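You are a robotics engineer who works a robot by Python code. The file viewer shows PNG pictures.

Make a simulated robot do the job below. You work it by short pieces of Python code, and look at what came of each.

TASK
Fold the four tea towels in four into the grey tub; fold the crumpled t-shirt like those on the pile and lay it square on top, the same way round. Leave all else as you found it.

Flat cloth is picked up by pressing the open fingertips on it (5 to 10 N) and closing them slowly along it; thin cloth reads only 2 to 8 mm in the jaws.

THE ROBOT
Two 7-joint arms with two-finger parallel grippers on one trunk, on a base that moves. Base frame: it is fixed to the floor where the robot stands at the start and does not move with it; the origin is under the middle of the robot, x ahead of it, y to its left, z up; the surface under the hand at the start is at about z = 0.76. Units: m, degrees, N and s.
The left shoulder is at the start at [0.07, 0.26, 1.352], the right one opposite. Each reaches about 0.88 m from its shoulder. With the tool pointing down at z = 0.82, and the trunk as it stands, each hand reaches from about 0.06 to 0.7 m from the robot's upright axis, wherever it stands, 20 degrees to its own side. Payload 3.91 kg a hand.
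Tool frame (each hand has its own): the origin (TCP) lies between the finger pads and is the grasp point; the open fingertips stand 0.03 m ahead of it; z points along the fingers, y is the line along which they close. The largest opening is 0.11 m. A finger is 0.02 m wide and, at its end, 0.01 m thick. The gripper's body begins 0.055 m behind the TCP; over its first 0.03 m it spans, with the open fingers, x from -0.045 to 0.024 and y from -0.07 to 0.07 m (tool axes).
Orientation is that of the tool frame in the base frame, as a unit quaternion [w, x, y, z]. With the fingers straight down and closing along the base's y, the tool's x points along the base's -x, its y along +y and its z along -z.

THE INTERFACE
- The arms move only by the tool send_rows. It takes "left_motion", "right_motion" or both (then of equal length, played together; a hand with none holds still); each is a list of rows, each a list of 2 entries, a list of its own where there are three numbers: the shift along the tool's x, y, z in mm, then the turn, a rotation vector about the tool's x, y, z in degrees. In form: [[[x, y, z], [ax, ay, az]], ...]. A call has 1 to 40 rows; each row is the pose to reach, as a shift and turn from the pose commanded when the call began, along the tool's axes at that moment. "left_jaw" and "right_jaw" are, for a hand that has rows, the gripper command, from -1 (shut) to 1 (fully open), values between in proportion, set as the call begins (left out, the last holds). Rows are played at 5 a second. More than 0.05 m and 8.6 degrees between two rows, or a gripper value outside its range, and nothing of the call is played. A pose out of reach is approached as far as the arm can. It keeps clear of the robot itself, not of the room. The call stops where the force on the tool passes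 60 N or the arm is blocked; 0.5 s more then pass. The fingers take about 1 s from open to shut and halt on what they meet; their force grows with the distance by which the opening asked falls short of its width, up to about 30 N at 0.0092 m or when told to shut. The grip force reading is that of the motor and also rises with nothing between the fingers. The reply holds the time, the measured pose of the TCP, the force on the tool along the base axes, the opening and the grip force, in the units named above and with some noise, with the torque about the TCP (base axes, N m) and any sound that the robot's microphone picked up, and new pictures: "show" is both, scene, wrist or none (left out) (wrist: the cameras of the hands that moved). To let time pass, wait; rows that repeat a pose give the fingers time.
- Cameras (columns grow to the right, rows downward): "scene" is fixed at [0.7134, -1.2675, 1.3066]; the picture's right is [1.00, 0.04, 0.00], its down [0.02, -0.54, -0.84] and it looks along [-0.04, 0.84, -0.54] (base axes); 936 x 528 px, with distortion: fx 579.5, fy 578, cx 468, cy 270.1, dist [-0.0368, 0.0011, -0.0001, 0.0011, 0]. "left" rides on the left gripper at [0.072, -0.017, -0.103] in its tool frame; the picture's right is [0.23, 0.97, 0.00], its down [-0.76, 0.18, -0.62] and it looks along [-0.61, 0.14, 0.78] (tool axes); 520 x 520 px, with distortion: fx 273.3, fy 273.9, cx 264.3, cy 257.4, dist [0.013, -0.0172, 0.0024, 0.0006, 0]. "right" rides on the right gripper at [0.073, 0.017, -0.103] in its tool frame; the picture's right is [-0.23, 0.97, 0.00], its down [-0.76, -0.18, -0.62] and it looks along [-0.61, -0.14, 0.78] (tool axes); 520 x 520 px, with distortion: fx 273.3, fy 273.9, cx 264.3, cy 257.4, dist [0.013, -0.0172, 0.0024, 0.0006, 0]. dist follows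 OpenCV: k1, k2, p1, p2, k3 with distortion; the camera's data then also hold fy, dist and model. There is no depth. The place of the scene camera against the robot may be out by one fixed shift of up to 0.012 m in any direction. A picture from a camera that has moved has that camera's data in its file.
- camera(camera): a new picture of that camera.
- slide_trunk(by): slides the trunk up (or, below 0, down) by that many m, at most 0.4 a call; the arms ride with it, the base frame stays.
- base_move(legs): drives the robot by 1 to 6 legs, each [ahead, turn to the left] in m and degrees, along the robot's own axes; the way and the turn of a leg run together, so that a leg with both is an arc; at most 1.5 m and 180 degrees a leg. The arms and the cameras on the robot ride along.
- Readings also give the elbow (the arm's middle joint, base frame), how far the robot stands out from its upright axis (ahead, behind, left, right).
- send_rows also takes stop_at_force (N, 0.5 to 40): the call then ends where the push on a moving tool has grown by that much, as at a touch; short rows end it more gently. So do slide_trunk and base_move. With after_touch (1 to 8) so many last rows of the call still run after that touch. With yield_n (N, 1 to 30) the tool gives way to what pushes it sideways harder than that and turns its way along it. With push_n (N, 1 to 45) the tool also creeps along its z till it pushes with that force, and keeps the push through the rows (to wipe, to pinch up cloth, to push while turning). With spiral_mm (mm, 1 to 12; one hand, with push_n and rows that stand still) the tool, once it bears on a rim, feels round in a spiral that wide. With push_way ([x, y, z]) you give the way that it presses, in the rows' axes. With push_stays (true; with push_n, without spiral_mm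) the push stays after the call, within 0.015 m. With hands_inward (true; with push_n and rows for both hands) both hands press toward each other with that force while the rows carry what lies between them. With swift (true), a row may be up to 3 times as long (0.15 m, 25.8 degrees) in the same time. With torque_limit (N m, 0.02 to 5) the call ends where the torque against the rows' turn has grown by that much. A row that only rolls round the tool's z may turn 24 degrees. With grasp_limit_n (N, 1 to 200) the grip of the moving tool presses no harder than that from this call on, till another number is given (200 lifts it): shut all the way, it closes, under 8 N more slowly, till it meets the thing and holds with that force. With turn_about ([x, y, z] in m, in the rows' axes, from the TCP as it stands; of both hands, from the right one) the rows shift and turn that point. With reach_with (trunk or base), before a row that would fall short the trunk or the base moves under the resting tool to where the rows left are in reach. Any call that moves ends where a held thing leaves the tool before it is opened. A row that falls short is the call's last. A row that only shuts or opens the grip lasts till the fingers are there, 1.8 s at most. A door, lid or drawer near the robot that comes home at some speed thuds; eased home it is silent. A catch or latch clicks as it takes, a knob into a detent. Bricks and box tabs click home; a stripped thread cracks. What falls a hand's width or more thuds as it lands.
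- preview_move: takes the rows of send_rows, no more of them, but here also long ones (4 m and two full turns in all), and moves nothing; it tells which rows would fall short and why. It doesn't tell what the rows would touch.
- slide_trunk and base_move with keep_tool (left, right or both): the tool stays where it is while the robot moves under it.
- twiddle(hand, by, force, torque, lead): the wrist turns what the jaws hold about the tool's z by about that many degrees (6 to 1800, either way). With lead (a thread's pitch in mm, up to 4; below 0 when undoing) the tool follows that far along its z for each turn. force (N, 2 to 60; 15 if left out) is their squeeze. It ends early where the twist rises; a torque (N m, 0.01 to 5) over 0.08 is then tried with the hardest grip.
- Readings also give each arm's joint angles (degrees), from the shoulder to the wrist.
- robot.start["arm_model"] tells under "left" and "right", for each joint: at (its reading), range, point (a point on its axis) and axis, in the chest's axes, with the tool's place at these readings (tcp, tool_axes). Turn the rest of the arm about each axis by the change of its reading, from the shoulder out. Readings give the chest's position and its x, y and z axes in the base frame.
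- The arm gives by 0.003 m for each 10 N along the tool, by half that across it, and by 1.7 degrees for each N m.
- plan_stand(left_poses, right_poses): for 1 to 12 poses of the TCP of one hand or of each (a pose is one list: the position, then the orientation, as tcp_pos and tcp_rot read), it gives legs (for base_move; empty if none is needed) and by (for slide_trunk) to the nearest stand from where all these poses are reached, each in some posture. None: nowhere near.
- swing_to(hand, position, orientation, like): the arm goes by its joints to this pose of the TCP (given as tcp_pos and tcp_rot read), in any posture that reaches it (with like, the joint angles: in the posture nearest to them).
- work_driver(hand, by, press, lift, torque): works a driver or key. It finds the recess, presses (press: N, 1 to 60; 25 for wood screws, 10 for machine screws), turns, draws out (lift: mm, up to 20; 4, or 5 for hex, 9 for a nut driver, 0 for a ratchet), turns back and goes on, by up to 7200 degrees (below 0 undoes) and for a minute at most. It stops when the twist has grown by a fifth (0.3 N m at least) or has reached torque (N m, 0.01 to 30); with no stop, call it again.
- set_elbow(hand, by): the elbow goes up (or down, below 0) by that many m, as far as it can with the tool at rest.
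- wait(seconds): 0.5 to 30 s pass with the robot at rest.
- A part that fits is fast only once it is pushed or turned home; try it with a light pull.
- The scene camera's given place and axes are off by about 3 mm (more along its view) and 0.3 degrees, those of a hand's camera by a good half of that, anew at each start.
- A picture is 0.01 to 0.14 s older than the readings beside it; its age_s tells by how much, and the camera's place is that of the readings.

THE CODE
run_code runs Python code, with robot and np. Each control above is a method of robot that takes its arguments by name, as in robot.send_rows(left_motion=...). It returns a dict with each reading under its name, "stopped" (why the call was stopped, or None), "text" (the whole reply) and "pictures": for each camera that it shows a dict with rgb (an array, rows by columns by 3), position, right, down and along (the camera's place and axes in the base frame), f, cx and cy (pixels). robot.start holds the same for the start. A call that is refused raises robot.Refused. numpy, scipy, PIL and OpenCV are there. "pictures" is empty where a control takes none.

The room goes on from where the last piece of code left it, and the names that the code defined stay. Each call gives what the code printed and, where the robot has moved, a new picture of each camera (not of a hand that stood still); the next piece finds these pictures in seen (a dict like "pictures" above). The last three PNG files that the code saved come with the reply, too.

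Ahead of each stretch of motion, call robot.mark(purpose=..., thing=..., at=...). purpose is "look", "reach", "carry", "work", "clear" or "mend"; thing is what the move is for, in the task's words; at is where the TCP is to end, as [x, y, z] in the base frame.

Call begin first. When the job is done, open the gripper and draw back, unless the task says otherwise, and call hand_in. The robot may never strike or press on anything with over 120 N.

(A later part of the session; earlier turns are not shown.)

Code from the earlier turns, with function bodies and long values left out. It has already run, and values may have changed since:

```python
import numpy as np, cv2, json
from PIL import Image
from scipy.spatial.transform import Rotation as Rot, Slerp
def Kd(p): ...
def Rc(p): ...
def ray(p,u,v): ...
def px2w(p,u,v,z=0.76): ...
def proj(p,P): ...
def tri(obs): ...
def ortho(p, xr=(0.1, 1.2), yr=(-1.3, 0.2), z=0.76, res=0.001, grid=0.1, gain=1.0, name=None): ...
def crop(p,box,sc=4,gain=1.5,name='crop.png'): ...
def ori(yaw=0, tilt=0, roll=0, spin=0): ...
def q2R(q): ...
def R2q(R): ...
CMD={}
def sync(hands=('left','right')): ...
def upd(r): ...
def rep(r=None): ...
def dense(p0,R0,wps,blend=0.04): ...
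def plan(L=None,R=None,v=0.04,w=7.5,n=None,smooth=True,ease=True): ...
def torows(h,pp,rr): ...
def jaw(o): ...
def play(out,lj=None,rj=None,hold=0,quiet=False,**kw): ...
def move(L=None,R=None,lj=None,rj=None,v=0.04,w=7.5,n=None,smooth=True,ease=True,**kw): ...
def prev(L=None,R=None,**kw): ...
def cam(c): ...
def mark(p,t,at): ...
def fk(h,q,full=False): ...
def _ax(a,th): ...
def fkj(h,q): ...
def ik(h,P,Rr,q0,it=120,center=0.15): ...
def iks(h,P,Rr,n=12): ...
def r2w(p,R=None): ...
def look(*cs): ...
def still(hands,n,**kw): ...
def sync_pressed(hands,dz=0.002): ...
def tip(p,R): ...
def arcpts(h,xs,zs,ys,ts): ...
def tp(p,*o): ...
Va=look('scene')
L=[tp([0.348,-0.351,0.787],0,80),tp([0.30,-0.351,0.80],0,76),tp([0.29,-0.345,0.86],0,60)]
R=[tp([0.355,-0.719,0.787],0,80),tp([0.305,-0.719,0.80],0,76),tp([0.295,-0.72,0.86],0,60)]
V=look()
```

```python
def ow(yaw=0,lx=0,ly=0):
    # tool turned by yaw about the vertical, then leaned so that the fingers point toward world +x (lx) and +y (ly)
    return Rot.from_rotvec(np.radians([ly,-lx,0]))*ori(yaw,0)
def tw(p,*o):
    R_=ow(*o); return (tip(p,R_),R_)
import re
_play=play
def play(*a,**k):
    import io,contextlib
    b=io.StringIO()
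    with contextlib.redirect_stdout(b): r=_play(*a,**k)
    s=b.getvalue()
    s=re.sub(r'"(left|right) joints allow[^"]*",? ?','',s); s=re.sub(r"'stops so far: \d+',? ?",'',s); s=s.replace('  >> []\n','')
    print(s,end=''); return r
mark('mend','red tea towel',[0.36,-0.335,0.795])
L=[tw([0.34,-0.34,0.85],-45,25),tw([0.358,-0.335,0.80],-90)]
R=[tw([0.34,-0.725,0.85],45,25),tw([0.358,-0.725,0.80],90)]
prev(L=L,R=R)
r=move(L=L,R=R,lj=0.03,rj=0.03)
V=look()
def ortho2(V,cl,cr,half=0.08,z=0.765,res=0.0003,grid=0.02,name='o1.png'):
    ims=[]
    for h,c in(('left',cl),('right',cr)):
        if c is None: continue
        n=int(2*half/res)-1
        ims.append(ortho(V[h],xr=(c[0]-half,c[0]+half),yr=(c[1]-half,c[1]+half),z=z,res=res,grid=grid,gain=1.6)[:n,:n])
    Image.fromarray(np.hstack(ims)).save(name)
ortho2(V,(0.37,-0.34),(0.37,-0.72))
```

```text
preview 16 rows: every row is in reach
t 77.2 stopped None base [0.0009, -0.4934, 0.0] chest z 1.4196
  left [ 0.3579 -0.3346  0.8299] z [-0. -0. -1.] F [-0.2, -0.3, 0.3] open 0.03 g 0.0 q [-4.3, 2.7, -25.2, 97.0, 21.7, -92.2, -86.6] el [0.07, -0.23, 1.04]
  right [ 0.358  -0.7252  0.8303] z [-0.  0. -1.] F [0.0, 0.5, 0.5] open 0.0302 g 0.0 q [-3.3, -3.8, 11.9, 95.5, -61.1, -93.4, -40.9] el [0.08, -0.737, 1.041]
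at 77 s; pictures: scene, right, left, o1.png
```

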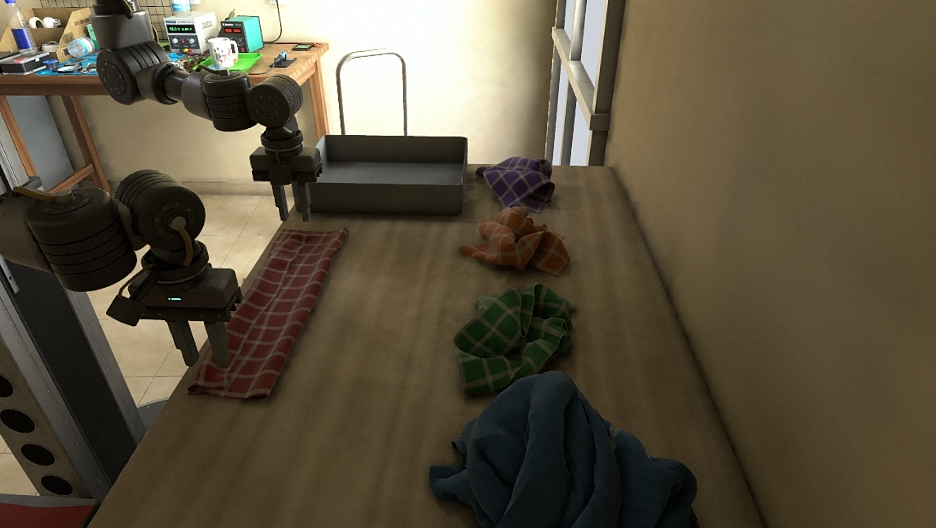

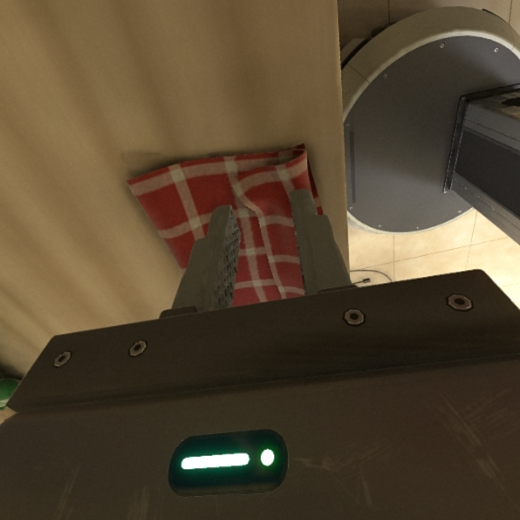

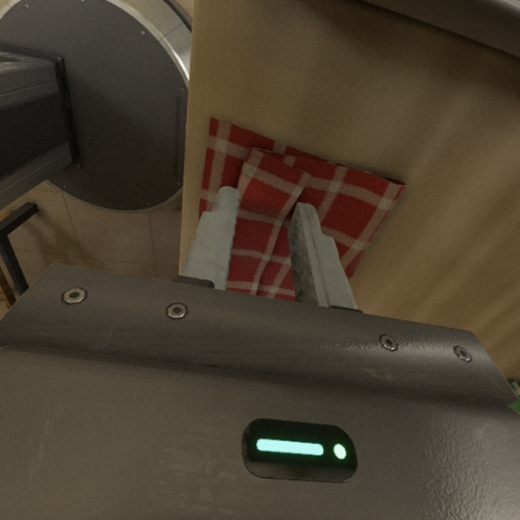

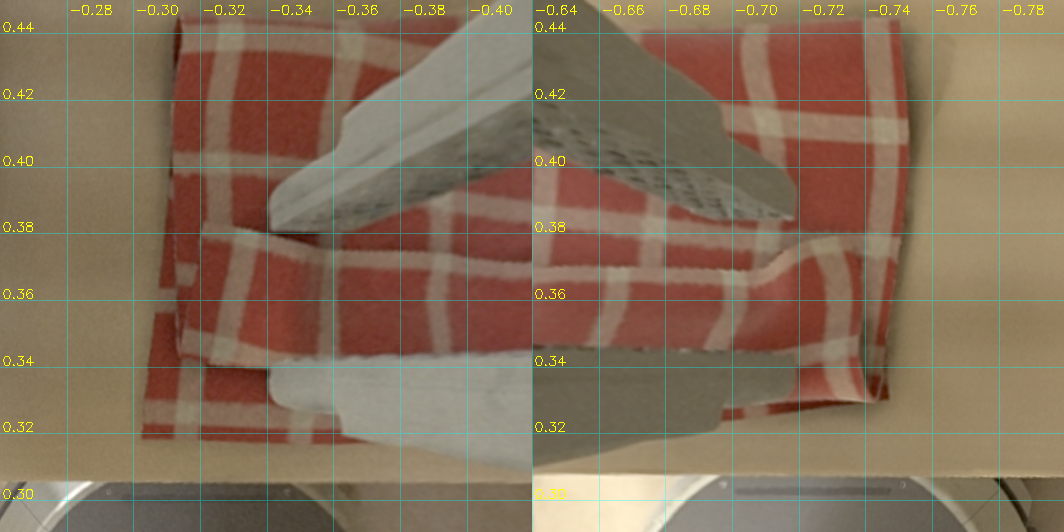

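```python
def wrows(h,deltas):
    R0=CMD[h][1]; return [[(R0.inv().apply(d)*1000).round(2).tolist(),[0,0,0]] for d in deltas]
move(L=[([0.369,-0.335,0.803],ow(-90))],R=[([0.369,-0.727,0.803],ow(90))],quiet=True)
r=still(('left','right'),6,push_n=3); rep(r)
d=[[x/1000,0,0] for x in (2,4,6,8,10,12,13,13,13)]
r=upd(robot.send_rows(left_motion=wrows('left',d),right_motion=wrows('right',d),left_jaw=-1,right_jaw=-1,push_n=3,grasp_limit_n=7)); rep(r)
```

```text
t 80.5 stopped None base [0.0009, -0.4934, 0.0] chest z 1.4196
  left [ 0.3699 -0.3361  0.7975] z [ 0. -0. -1.] F [-0.1, -0.2, 0.2] open 0.03 g 0.1 q [-3.0, -0.5, -21.2, 88.6, 19.7, -85.7, -88.5] el [0.079, -0.25, 1.04]
  right [ 0.3697 -0.7284  0.7972] z [-0.  0. -1.] F [0.1, 0.2, 0.8] open 0.0302 g 0.0 q [-0.8, 5.3, -0.5, 87.0, -54.8, -83.4, -34.6] el [0.096, -0.79, 1.042]
t 82.6 stopped None base [0.0009, -0.4934, 0.0] chest z 1.4196
  left [ 0.3828 -0.3356  0.7973] z [-0. -0. -1.] F [-0.3, -0.3, 0.2] open 0.0002 g 0.1 q [-1.3, -1.2, -20.2, 86.7, 19.0, -85.7, -88.8] el [0.091, -0.254, 1.041]
  right [ 0.3826 -0.7276  0.7968] z [-0.  0. -1.] F [0.0, 0.3, 0.2] open 0.0006 g 0.2 q [1.2, 5.4, -1.1, 84.7, -54.2, -83.3, -34.9] el [0.11, -0.791, 1.044]
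at 83 s; pictures: scene, right, left
```

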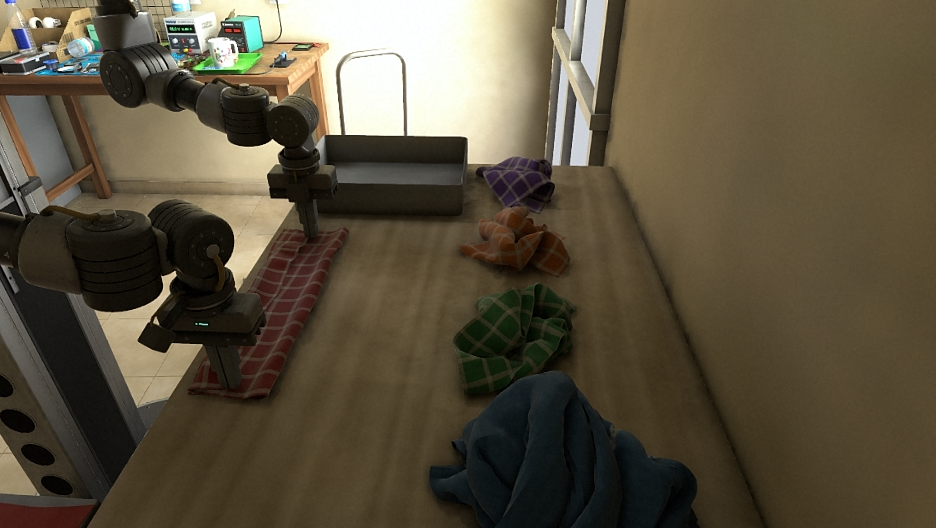

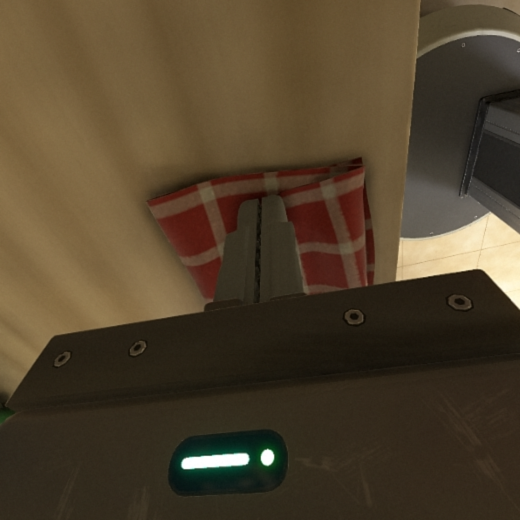

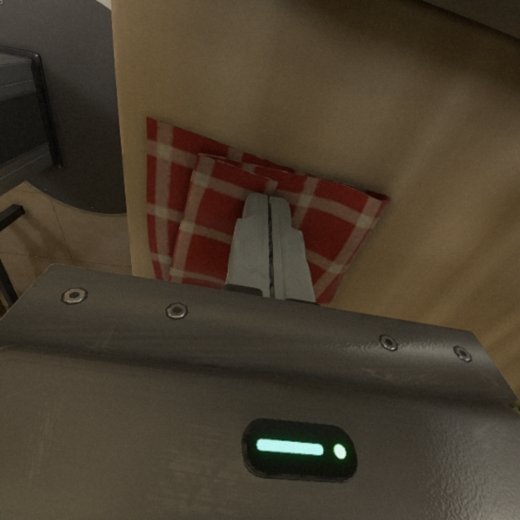

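```python
sync()
move(L=[([0.376,-0.335,0.803],ow(-90)),([0.369,-0.335,0.802],ow(-90))],R=[([0.376,-0.727,0.803],ow(90)),([0.369,-0.727,0.802],ow(90))],lj=0.03,rj=0.03,n=3,grasp_limit_n=200,quiet=True)
r=move(L=[([0.369,-0.335,0.7925],ow(-90))],R=[([0.369,-0.727,0.7925],ow(90))],n=3,hold=2)
```

```text
t 85.3 stopped None base [0.0009, -0.4934, 0.0] chest z 1.4197
  left [ 0.3683 -0.3346  0.7936] z [ 0. -0. -1.] F [-0.2, 0.0, 2.5] open 0.03 g 0.0 q [-3.2, -0.6, -20.7, 88.0, 18.9, -85.0, -88.2] el [0.078, -0.25, 1.04]
  right [ 0.3682 -0.7267  0.794 ] z [ 0.01 -0.   -1.  ] F [0.3, -0.2, 3.6] open 0.0304 g 0.1 q [-1.0, 6.4, -2.6, 86.8, -53.5, -82.1, -33.9] el [0.096, -0.796, 1.043]
at 85 s; pictures: scene, right, left
```

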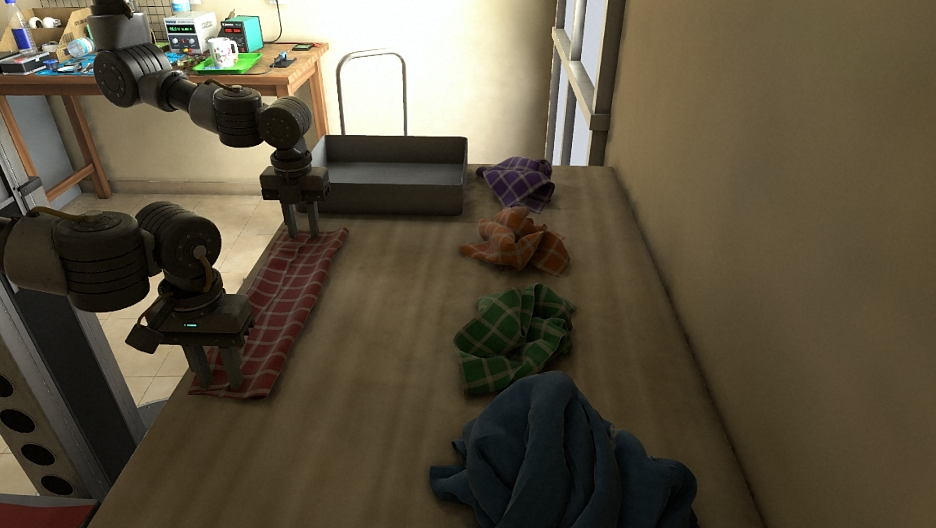

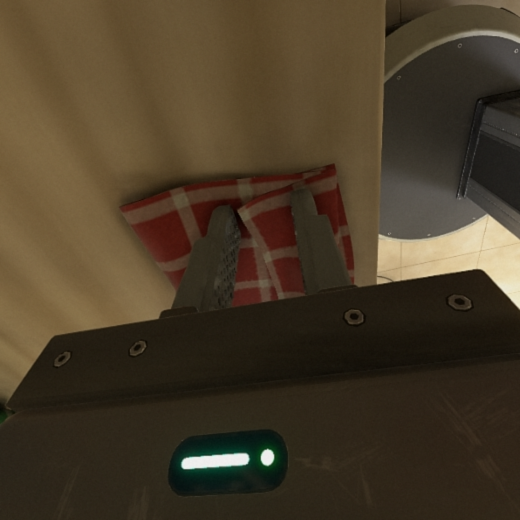

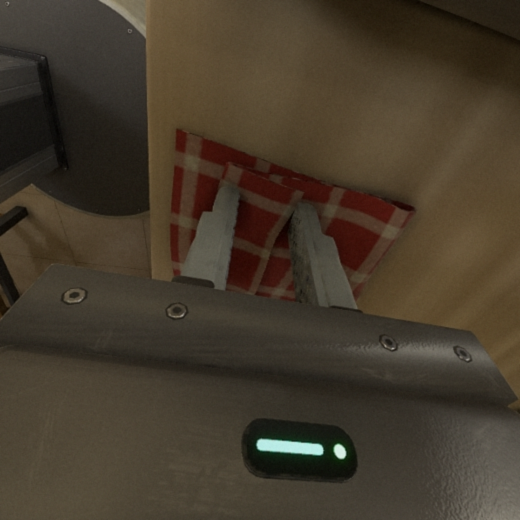

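```python
d=[[x/1000,0,0] for x in (2,4,6,8,10,12,13,13,13)]
r=upd(robot.send_rows(left_motion=wrows('left',d),right_motion=wrows('right',d),left_jaw=-1,right_jaw=-1,grasp_limit_n=7)); rep(r)
for h in CMD: CMD[h]=(CMD[h][0]+[0.013,0,0],CMD[h][1])
V=look()
Image.fromarray(np.hstack([crop(V['left'],(130,100,410,300),3,1.5,None),crop(V['right'],(120,100,400,300),3,1.5,None)])).save('c1.png')
```

```text
t 87.5 stopped None base [0.001, -0.4934, 0.0] chest z 1.4196
  left [ 0.381  -0.3352  0.7936] z [-0.  0. -1.] F [-1.2, -0.7, 3.0] open 0.0023 g 22.4 q [-1.3, -1.1, -20.3, 86.0, 18.4, -85.0, -88.1] el [0.09, -0.253, 1.041]
  right [ 0.3817 -0.7261  0.794 ] z [ 0. -0. -1.] F [-0.2, 0.7, 4.3] open 0.003 g 4.4 q [1.1, 6.4, -3.0, 84.5, -53.0, -82.0, -34.1] el [0.109, -0.796, 1.044]
at 88 s; pictures: scene, right, left, c1.png
```

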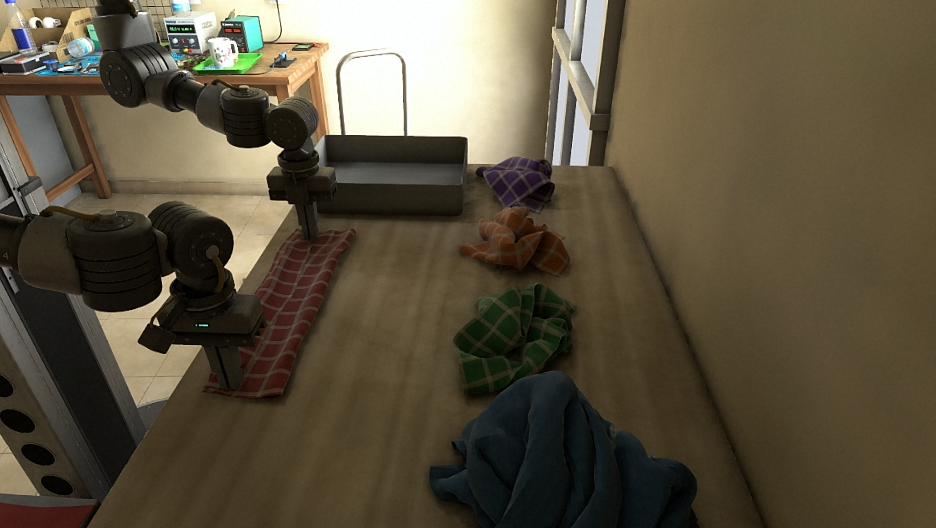

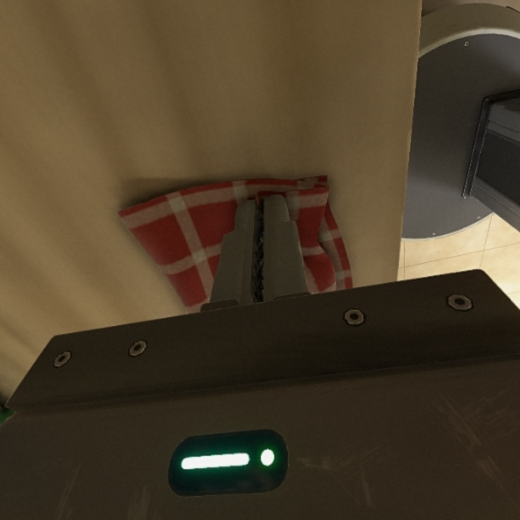

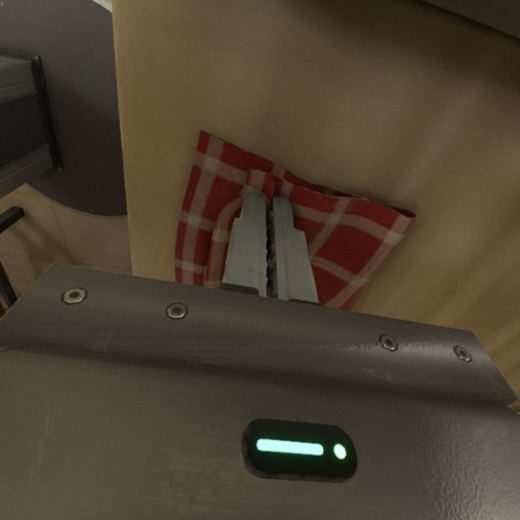

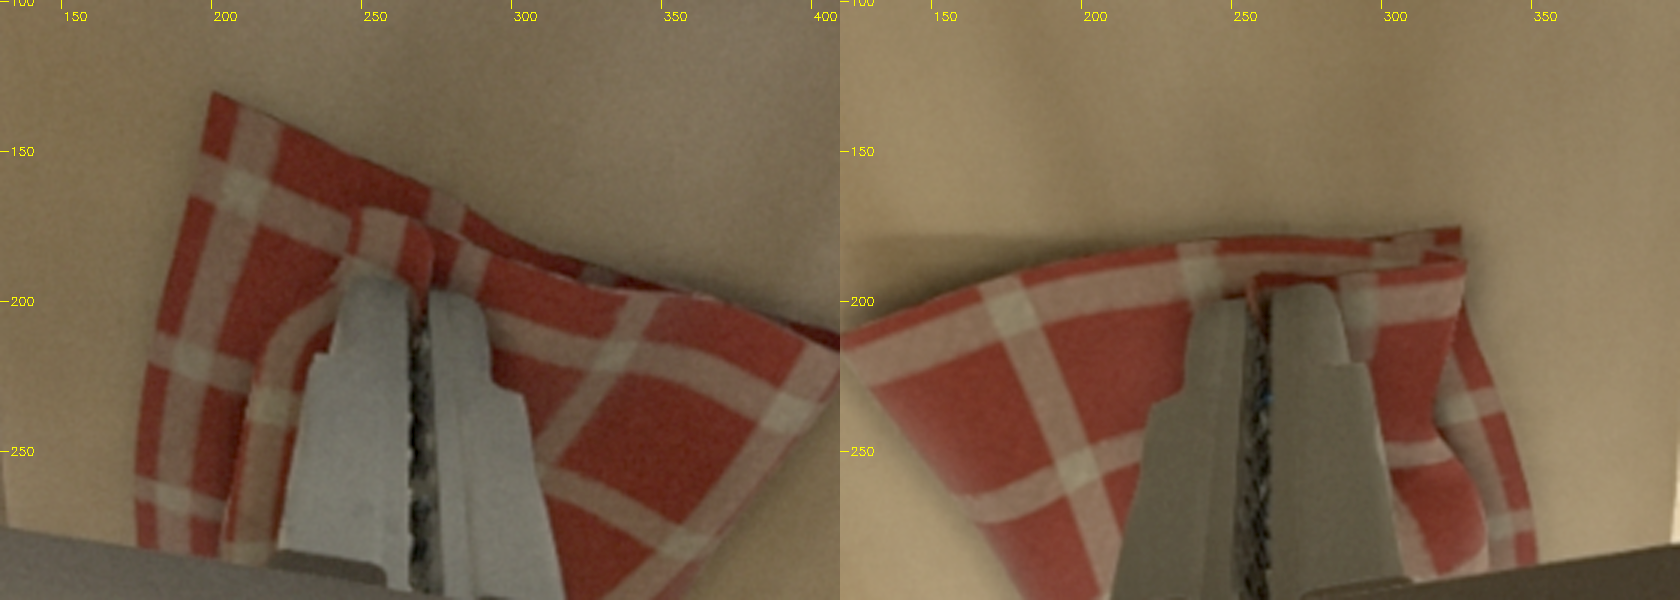

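```python
L=[tw([0.39,-0.335,0.82],-90,0),tw([0.44,-0.335,0.88],-90,8),tw([0.475,-0.335,0.905],-90,15)]
R=[tw([0.39,-0.726,0.82],90,0),tw([0.445,-0.726,0.88],90,8),tw([0.485,-0.726,0.905],90,15)]
r=move(L=L,R=R,v=0.025,lj=0,rj=0,grasp_limit_n=200)
V=look()
crop(V['scene'],(150,150,410,430),4,1.6,'c1.png')
```

```text
t 90.5 stopped None base [0.0009, -0.4934, 0.0] chest z 1.4202
  left [ 0.4657 -0.3353  0.9347] z [ 0.26  0.   -0.96] F [-0.1, -0.8, 0.2] open 0.0023 g 22.1 q [7.1, 6.4, -28.6, 105.0, 18.4, -94.9, -79.2] el [0.144, -0.208, 1.049]
  right [ 0.4755 -0.7257  0.9351] z [ 0.26  0.   -0.97] F [-0.2, 0.6, 0.0] open 0.0027 g 3.6 q [4.3, -3.1, 4.2, 105.4, -26.9, -94.7, -67.7] el [0.13, -0.737, 1.046]
at 91 s; pictures: scene, right, left, c1.png
```

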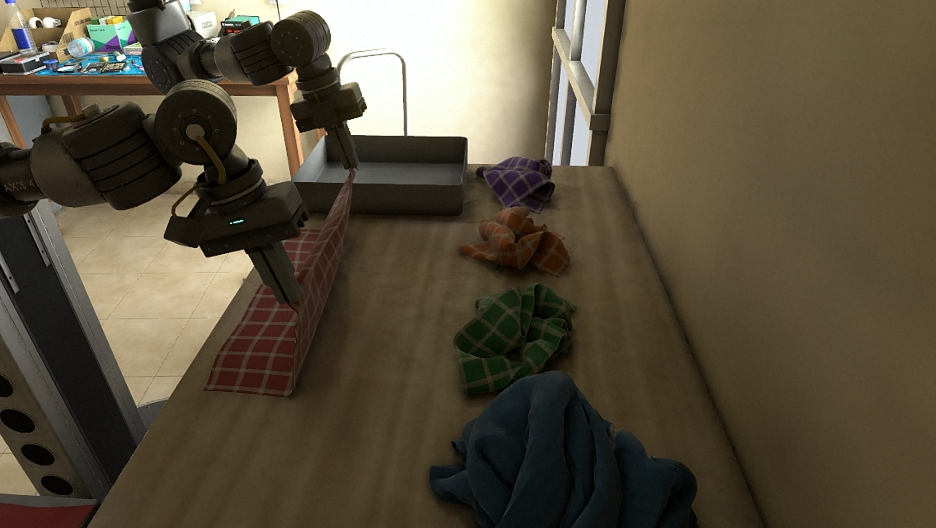

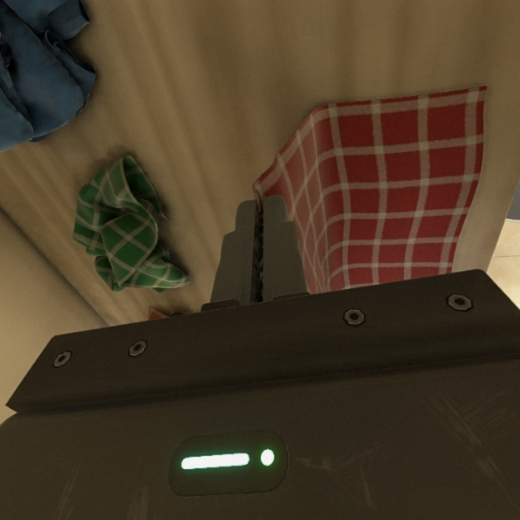

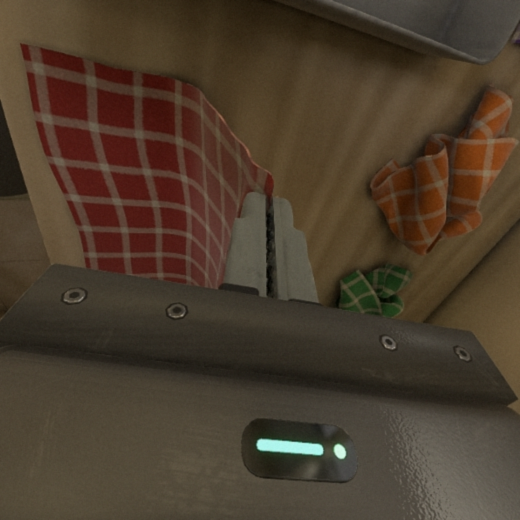

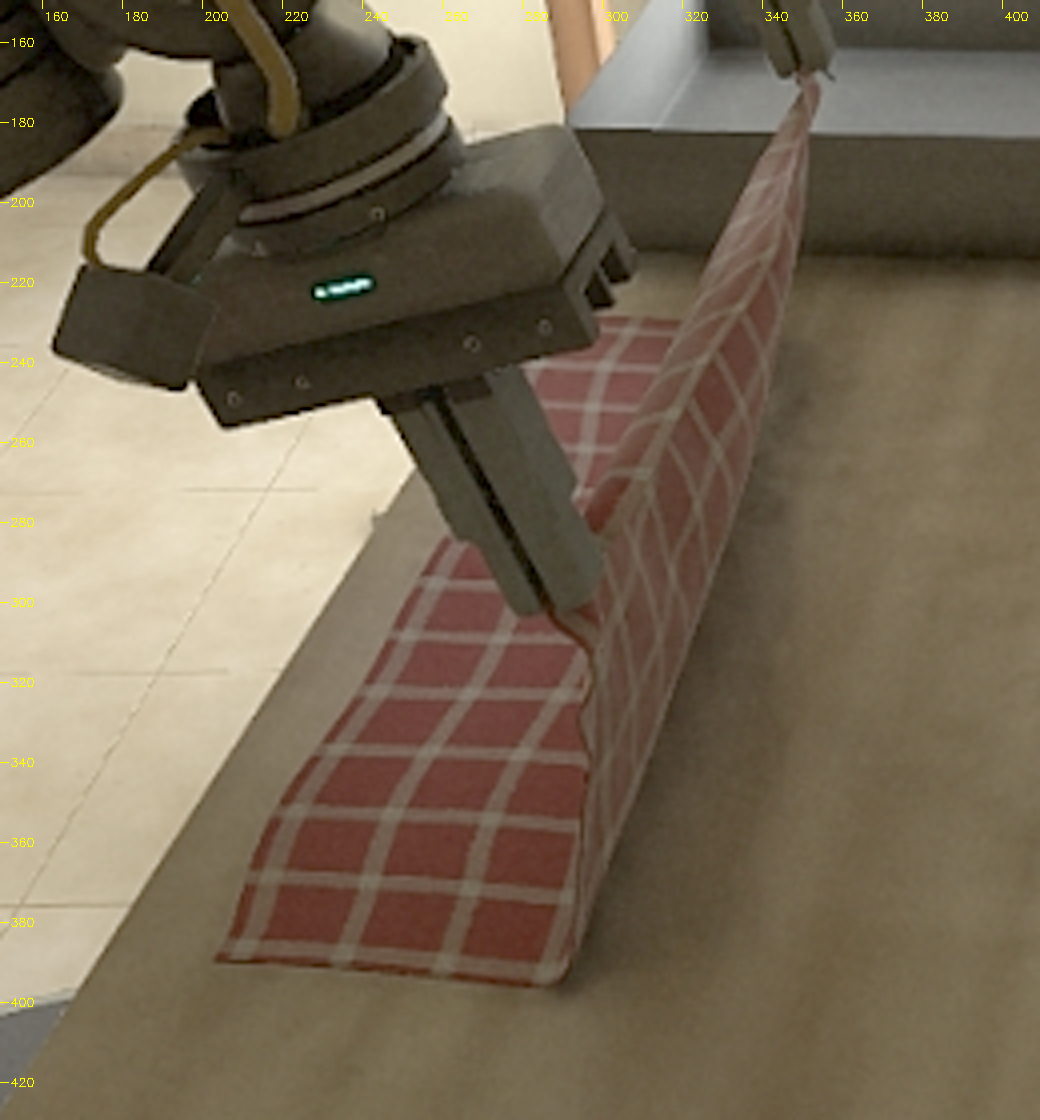

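```python
a=ortho(V['left'],xr=(0.28,0.56),yr=(-0.56,-0.26),z=0.7615,res=0.0005,grid=0.02,gain=1.5)
b=ortho(V['right'],xr=(0.28,0.56),yr=(-0.8,-0.5),z=0.7615,res=0.0005,grid=0.02,gain=1.5)
Image.fromarray(np.hstack([a[:558],b[:558]])).save('o1.png')
```

```text
at 91 s; pictures: o1.png
```

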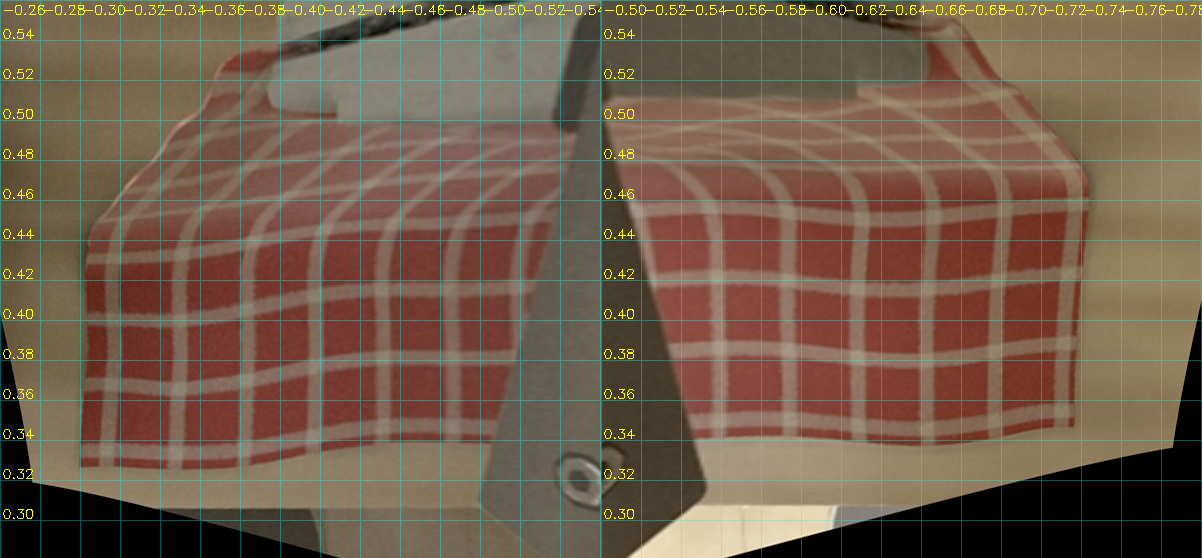

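```python
cl,cr=0.327+0.135,0.347+0.135
mark('work','red tea towel',[0.32,-0.315,0.795])
L=[tw([cl+0.03,-0.322,0.885],-90,20),tw([cl-0.01,-0.317,0.885],-90,28),tw([cl-0.058,-0.317,0.868],-90,36),tw([cl-0.10,-0.317,0.825],-90,44),tw([cl-0.12,-0.317,0.778],-90,48)]
R=[tw([cr+0.03,-0.725,0.885],90,20),tw([cr-0.01,-0.724,0.885],90,28),tw([cr-0.058,-0.724,0.868],90,36),tw([cr-0.10,-0.724,0.825],90,44),tw([cr-0.12,-0.724,0.778],90,48)]
prev(L=L,R=R,v=0.025)
r=move(L=L[:2],R=R[:2],v=0.025)
V=look()
crop(V['scene'],(150,150,410,430),4,1.6,'c1.png')
```

```text
preview 12 rows: every row is in reach
t 93.0 stopped None base [0.0009, -0.4934, 0.0] chest z 1.4208
  left [ 0.436  -0.3173  0.9116] z [ 0.47  0.   -0.88] F [0.2, -2.1, 0.8] open 0.0023 g 22.4 q [-0.3, 15.2, -38.0, 109.8, 29.5, -76.8, -79.1] el [0.092, -0.154, 1.051]
  right [ 0.4563 -0.7231  0.9124] z [ 0.47  0.   -0.88] F [0.2, 1.9, 0.0] open 0.0017 g 29.6 q [-2.6, 15.1, -16.9, 109.1, -15.0, -74.9, -53.1] el [0.084, -0.845, 1.052]
at 93 s; pictures: scene, right, left, c1.png
```

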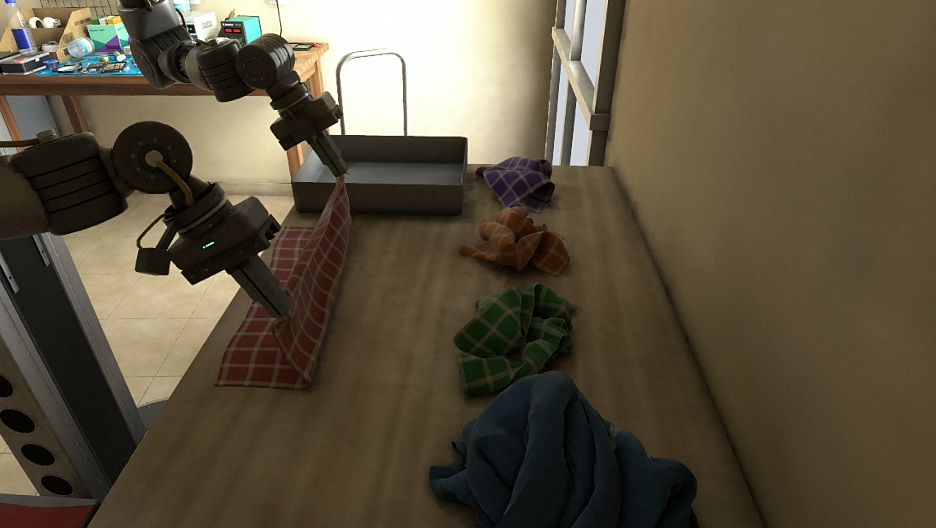

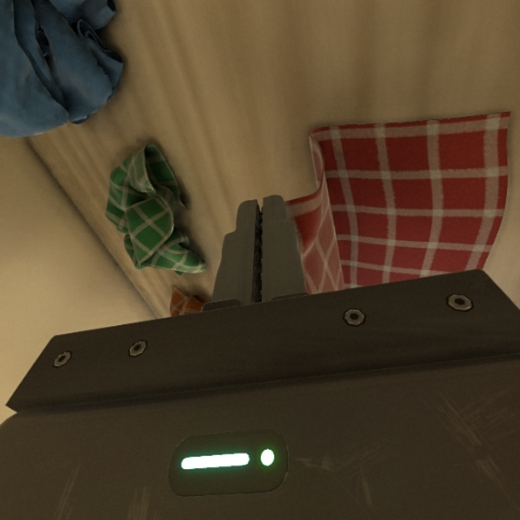

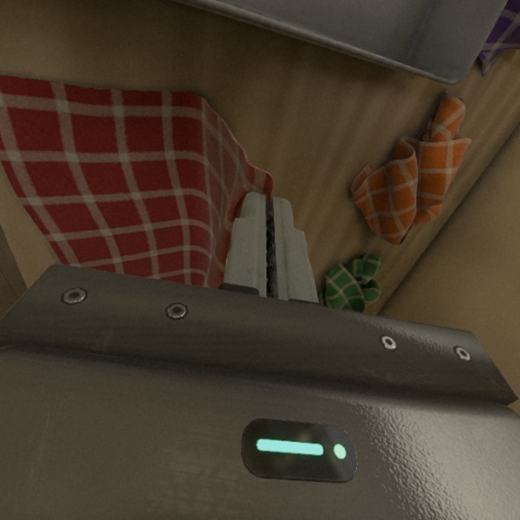

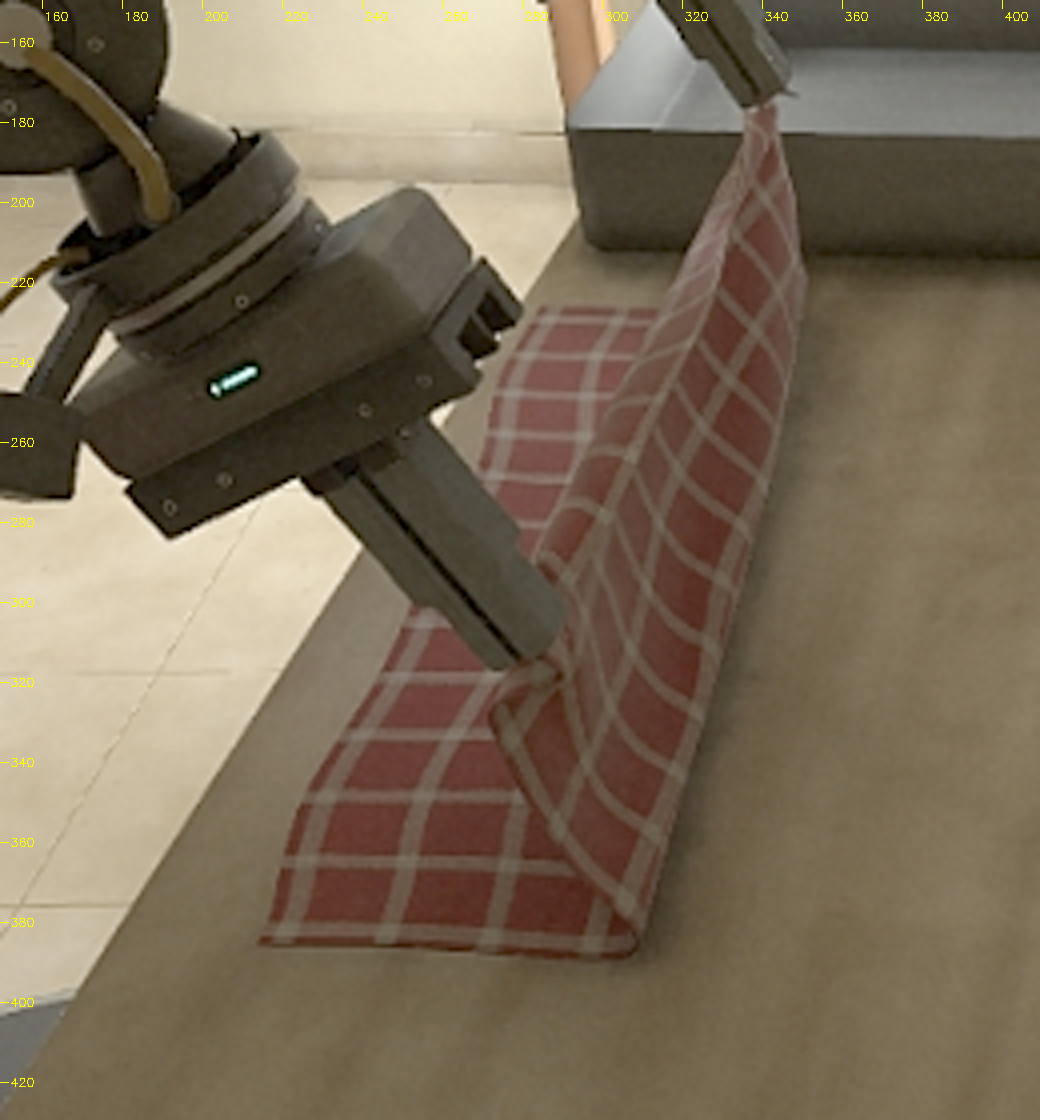

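```python
cR=px2w(V['right'],510,112,0.7615); print(cR, px2w(V['scene'],214,385,0.7615), px2w(V['scene'],284,227,0.7615),px2w(V['left'],0,76,0.7615))
cl,cr=0.330+0.135,cR[0]+0.135
yl,yr_=-0.313,-0.716
L=[tw([cl-0.062,yl,0.872],-90,36),tw([cl-0.105,yl,0.828],-90,44),tw([cl-0.125,yl,0.782],-90,48)]
R=[tw([cr-0.062,yr_,0.872],90,36),tw([cr-0.105,yr_,0.828],90,44),tw([cr-0.127,yr_,0.782],90,48)]
r=move(L=L,R=R,v=0.025)
V=look()
crop(V['scene'],(150,170,410,430),4,1.6,'c1.png')
```

```text
[ 0.3577514  -0.72788496  0.7615    ] [ 0.35055349 -0.72434749  0.7615    ] [ 0.30876125 -0.2874281   0.7615    ] [ 0.33117351 -0.2930058   0.7615    ]
t 95.6 stopped None base [0.0009, -0.4934, 0.0] chest z 1.4202
  left [ 0.3167 -0.3131  0.802 ] z [ 0.74 -0.   -0.67] F [0.9, -1.2, 1.2] open 0.0023 g 22.3 q [-10.6, 23.0, -63.3, 92.8, 51.0, -30.5, -66.3] el [0.017, -0.113, 1.065]
  right [ 0.3422 -0.7155  0.803 ] z [ 0.74  0.   -0.67] F [0.2, 0.7, -0.1] open 0.0017 g 30.3 q [-8.4, 28.0, -61.5, 93.4, 45.5, -31.4, -60.0] el [0.035, -0.91, 1.075]
at 96 s; pictures: scene, right, left, c1.png
```

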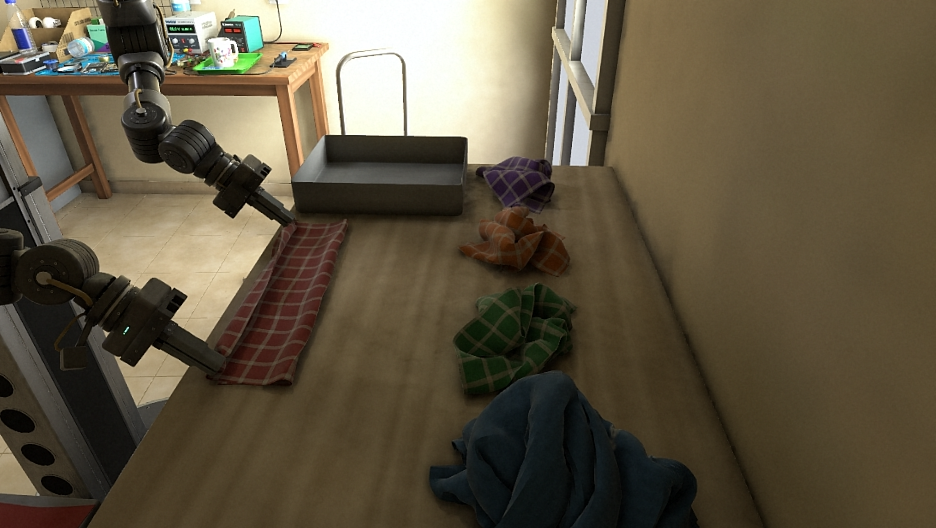

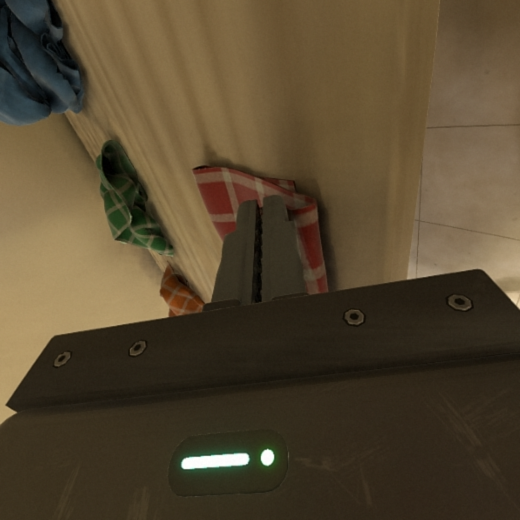

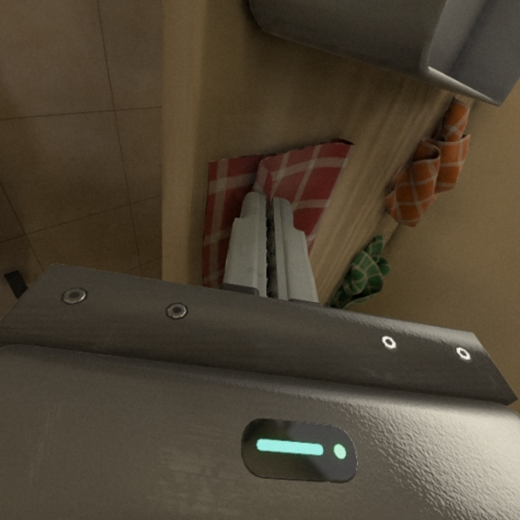

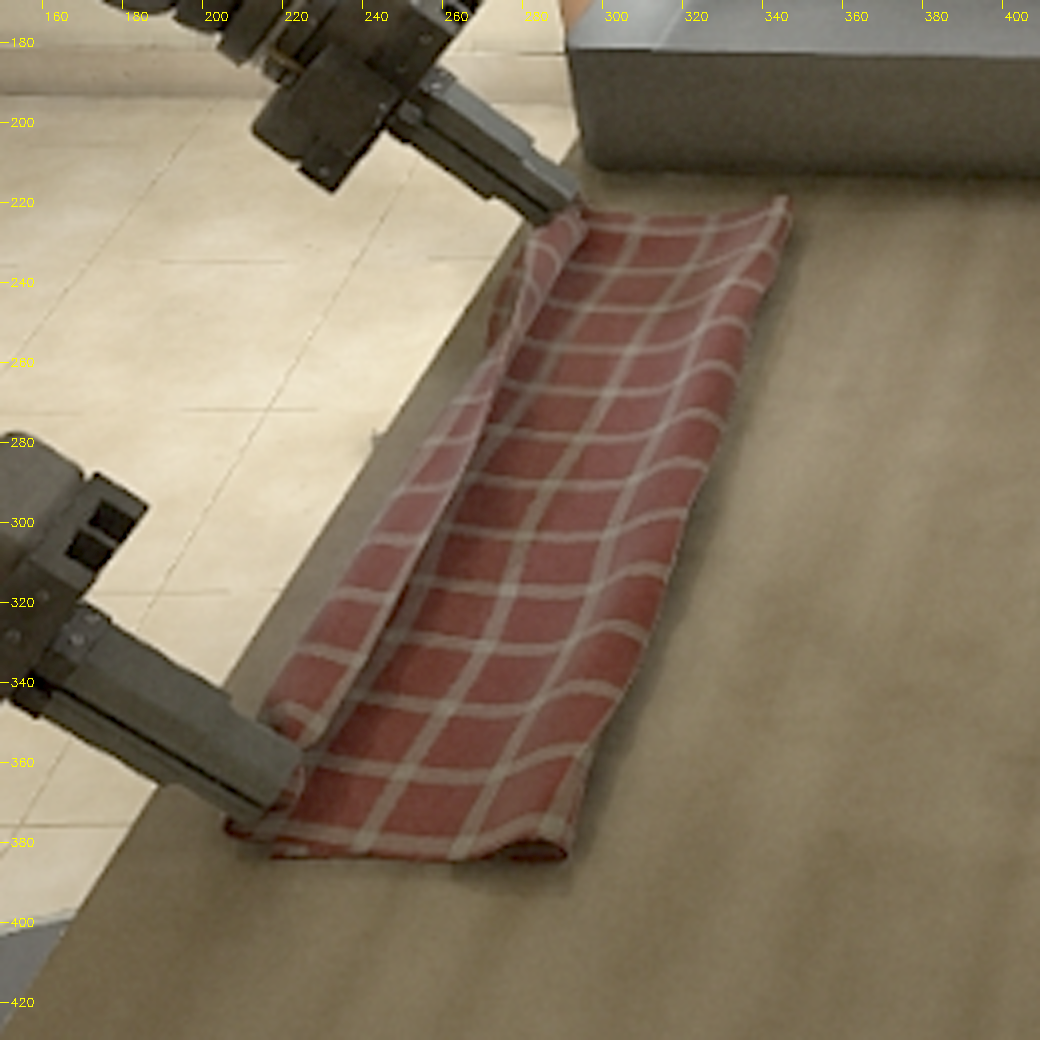

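```python
from scipy.optimize import minimize
def strip_sim(W,path,Lg=0.014,n=58,verbose=False):
    # strip fixed at s=0 (x=0), held at s=W; returns material offset (top length - bottom length) at first touch-down
    ds=W/n; th=None; B=Lg**3
    def pos(th): return np.cumsum(np.cos(th))*ds,np.cumsum(np.sin(th))*ds
    def E(th,tx,tz):
        x,z=pos(th);d=np.diff(th);zn=np.minimum(z,0);k=3e3;kc=300.
        e=0.5*B*np.sum(d*d)/ds+ds*z.sum()+0.5*k*ds*np.sum(zn*zn)+0.5*kc*((x[-1]-tx)**2+(z[-1]-tz)**2)
        gz=ds+k*ds*zn;gz[-1]+=kc*(z[-1]-tz);gx=kc*(x[-1]-tx)
        g=np.cumsum(gz[::-1])[::-1]*np.cos(th)*ds-gx*np.sin(th)*ds
        g[1:]+=B*d/ds;g[:-1]-=B*d/ds
        return e*1e4,g*1e4
    tx,tz=path[0];s=(np.arange(n)+.5)*ds;th=np.where(s>W-tz,np.pi/2,0.)
    for tx,tz in path:
        th=minimize(E,th,args=(tx,tz),jac=True,method='L-BFGS-B',options=dict(maxiter=800)).x
        x,z=pos(th);i=np.argmax(x);top=np.where((np.arange(n)>i+1)&(z<0.0015))[0]
        if len(top):
            j=top[0];return dict(hand=(round(tx,3),round(tz,3)),endx=round(x[j]-(W-(j+1)*ds),4),foldx=round(x.max(),3),loop=round(z[:j].max(),4))
    return None
def lin(pts,n=14): 
    return [tuple(np.array(a)+(np.array(b)-a)*t) for a,b in zip(np.array(pts[:-1]),np.array(pts[1:])) for t in np.arange(n)/n]+[tuple(pts[-1])]
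W=0.272
for Lg in (0.010,0.014):
    print('Lg',Lg,'used arc',strip_sim(W,lin([(0.165,0.124),(0.125,0.124),(0.073,0.11),(0.03,0.067),(0.01,0.02)]),Lg))
    for h in (0.07,0.08,0.09,0.10):
        print('  ',h,strip_sim(W,lin([(0.17,0.112),(0.085,h),(0.02,0.015)]),Lg))
```

```text
Lg 0.01 used arc {'hand': (np.float64(0.084), np.float64(0.113)), 'endx': np.float64(-0.0253), 'foldx': np.float64(0.12), 'loop': np.float64(0.0074)}
   0.07 {'hand': (np.float64(0.115), np.float64(0.085)), 'endx': np.float64(0.0357), 'foldx': np.float64(0.151), 'loop': np.float64(0.007)}
   0.08 {'hand': (np.float64(0.109), np.float64(0.089)), 'endx': np.float64(0.0261), 'foldx': np.float64(0.146), 'loop': np.float64(0.007)}
   0.09 {'hand': (np.float64(0.103), np.float64(0.095)), 'endx': np.float64(0.012), 'foldx': np.float64(0.139), 'loop': np.float64(0.0073)}
   0.1 {'hand': (np.float64(0.097), np.float64(0.102)), 'endx': np.float64(-0.0003), 'foldx': np.float64(0.133), 'loop': np.float64(0.0071)}
Lg 0.014 used arc {'hand': (np.float64(0.067), np.float64(0.104)), 'endx': np.float64(-0.0314), 'foldx': np.float64(0.116), 'loop': np.float64(0.0104)}
   0.07 {'hand': (np.float64(0.097), np.float64(0.076)), 'endx': np.float64(0.027), 'foldx': np.float64(0.145), 'loop': np.float64(0.0105)}
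   0.08 {'hand': (np.float64(0.091), np.float64(0.082)), 'endx': np.float64(0.0148), 'foldx': np.float64(0.139), 'loop': np.float64(0.0103)}
   0.09 {'hand': (np.float64(0.085), np.float64(0.09)), 'endx': np.float64(0.0024), 'foldx': np.float64(0.133), 'loop': np.float64(0.0102)}
   0.1 {'hand': (np.float64(0.08), np.float64(0.094)), 'endx': np.float64(-0.0062), 'foldx': np.float64(0.129), 'loop': np.float64(0.0102)}
at 96 s; pictures: none, as the robot has not moved
```

```python
cL=px2w(V['left'],208,160,0.7615);cR=px2w(V['right'],295,181,0.7615);print(cL,cR)
ZT=0.7605
def rel(e,y,yaw,pts): return [tw([e+a,y,ZT+b],yaw,l) for a,b,l in pts]
mark('mend','red tea towel',[0.32,-0.31,0.795])
up=[(0.06,0.085,40),(0.115,0.148,28),(0.145,0.135,24),(0.165,0.108,24)]
dn=[(0.125,0.098,32),(0.085,0.078,40),(0.045,0.045,46),(0.015,0.016,48)]
yl,yr_=-0.312,-0.717
r=move(L=rel(cL[0],yl,-90,up),R=rel(cR[0],yr_,90,up),v=0.025)
V=look()
crop(V['scene'],(150,170,410,430),4,1.6,'c1.png')
```

```text
[ 0.31188046 -0.28941396  0.7615    ] [ 0.3594501  -0.72613532  0.7615    ]
t 98.5 stopped None base [0.0009, -0.4934, 0.0] chest z 1.4198
  left [ 0.4634 -0.3127  0.8967] z [ 0.41  0.   -0.91] F [0.2, -2.0, 0.8] open 0.0023 g 21.8 q [-0.2, 0.6, -22.9, 102.0, 38.8, -76.3, -107.1] el [0.097, -0.243, 1.041]
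  right [ 0.5112 -0.7169  0.8972] z [ 0.41  0.   -0.91] F [-0.2, 2.0, 0.0] open 0.0017 g 29.9 q [6.5, 10.1, -13.1, 96.4, -22.8, -75.6, -52.2] el [0.143, -0.815, 1.052]
at 99 s; pictures: scene, right, left, c1.png
```

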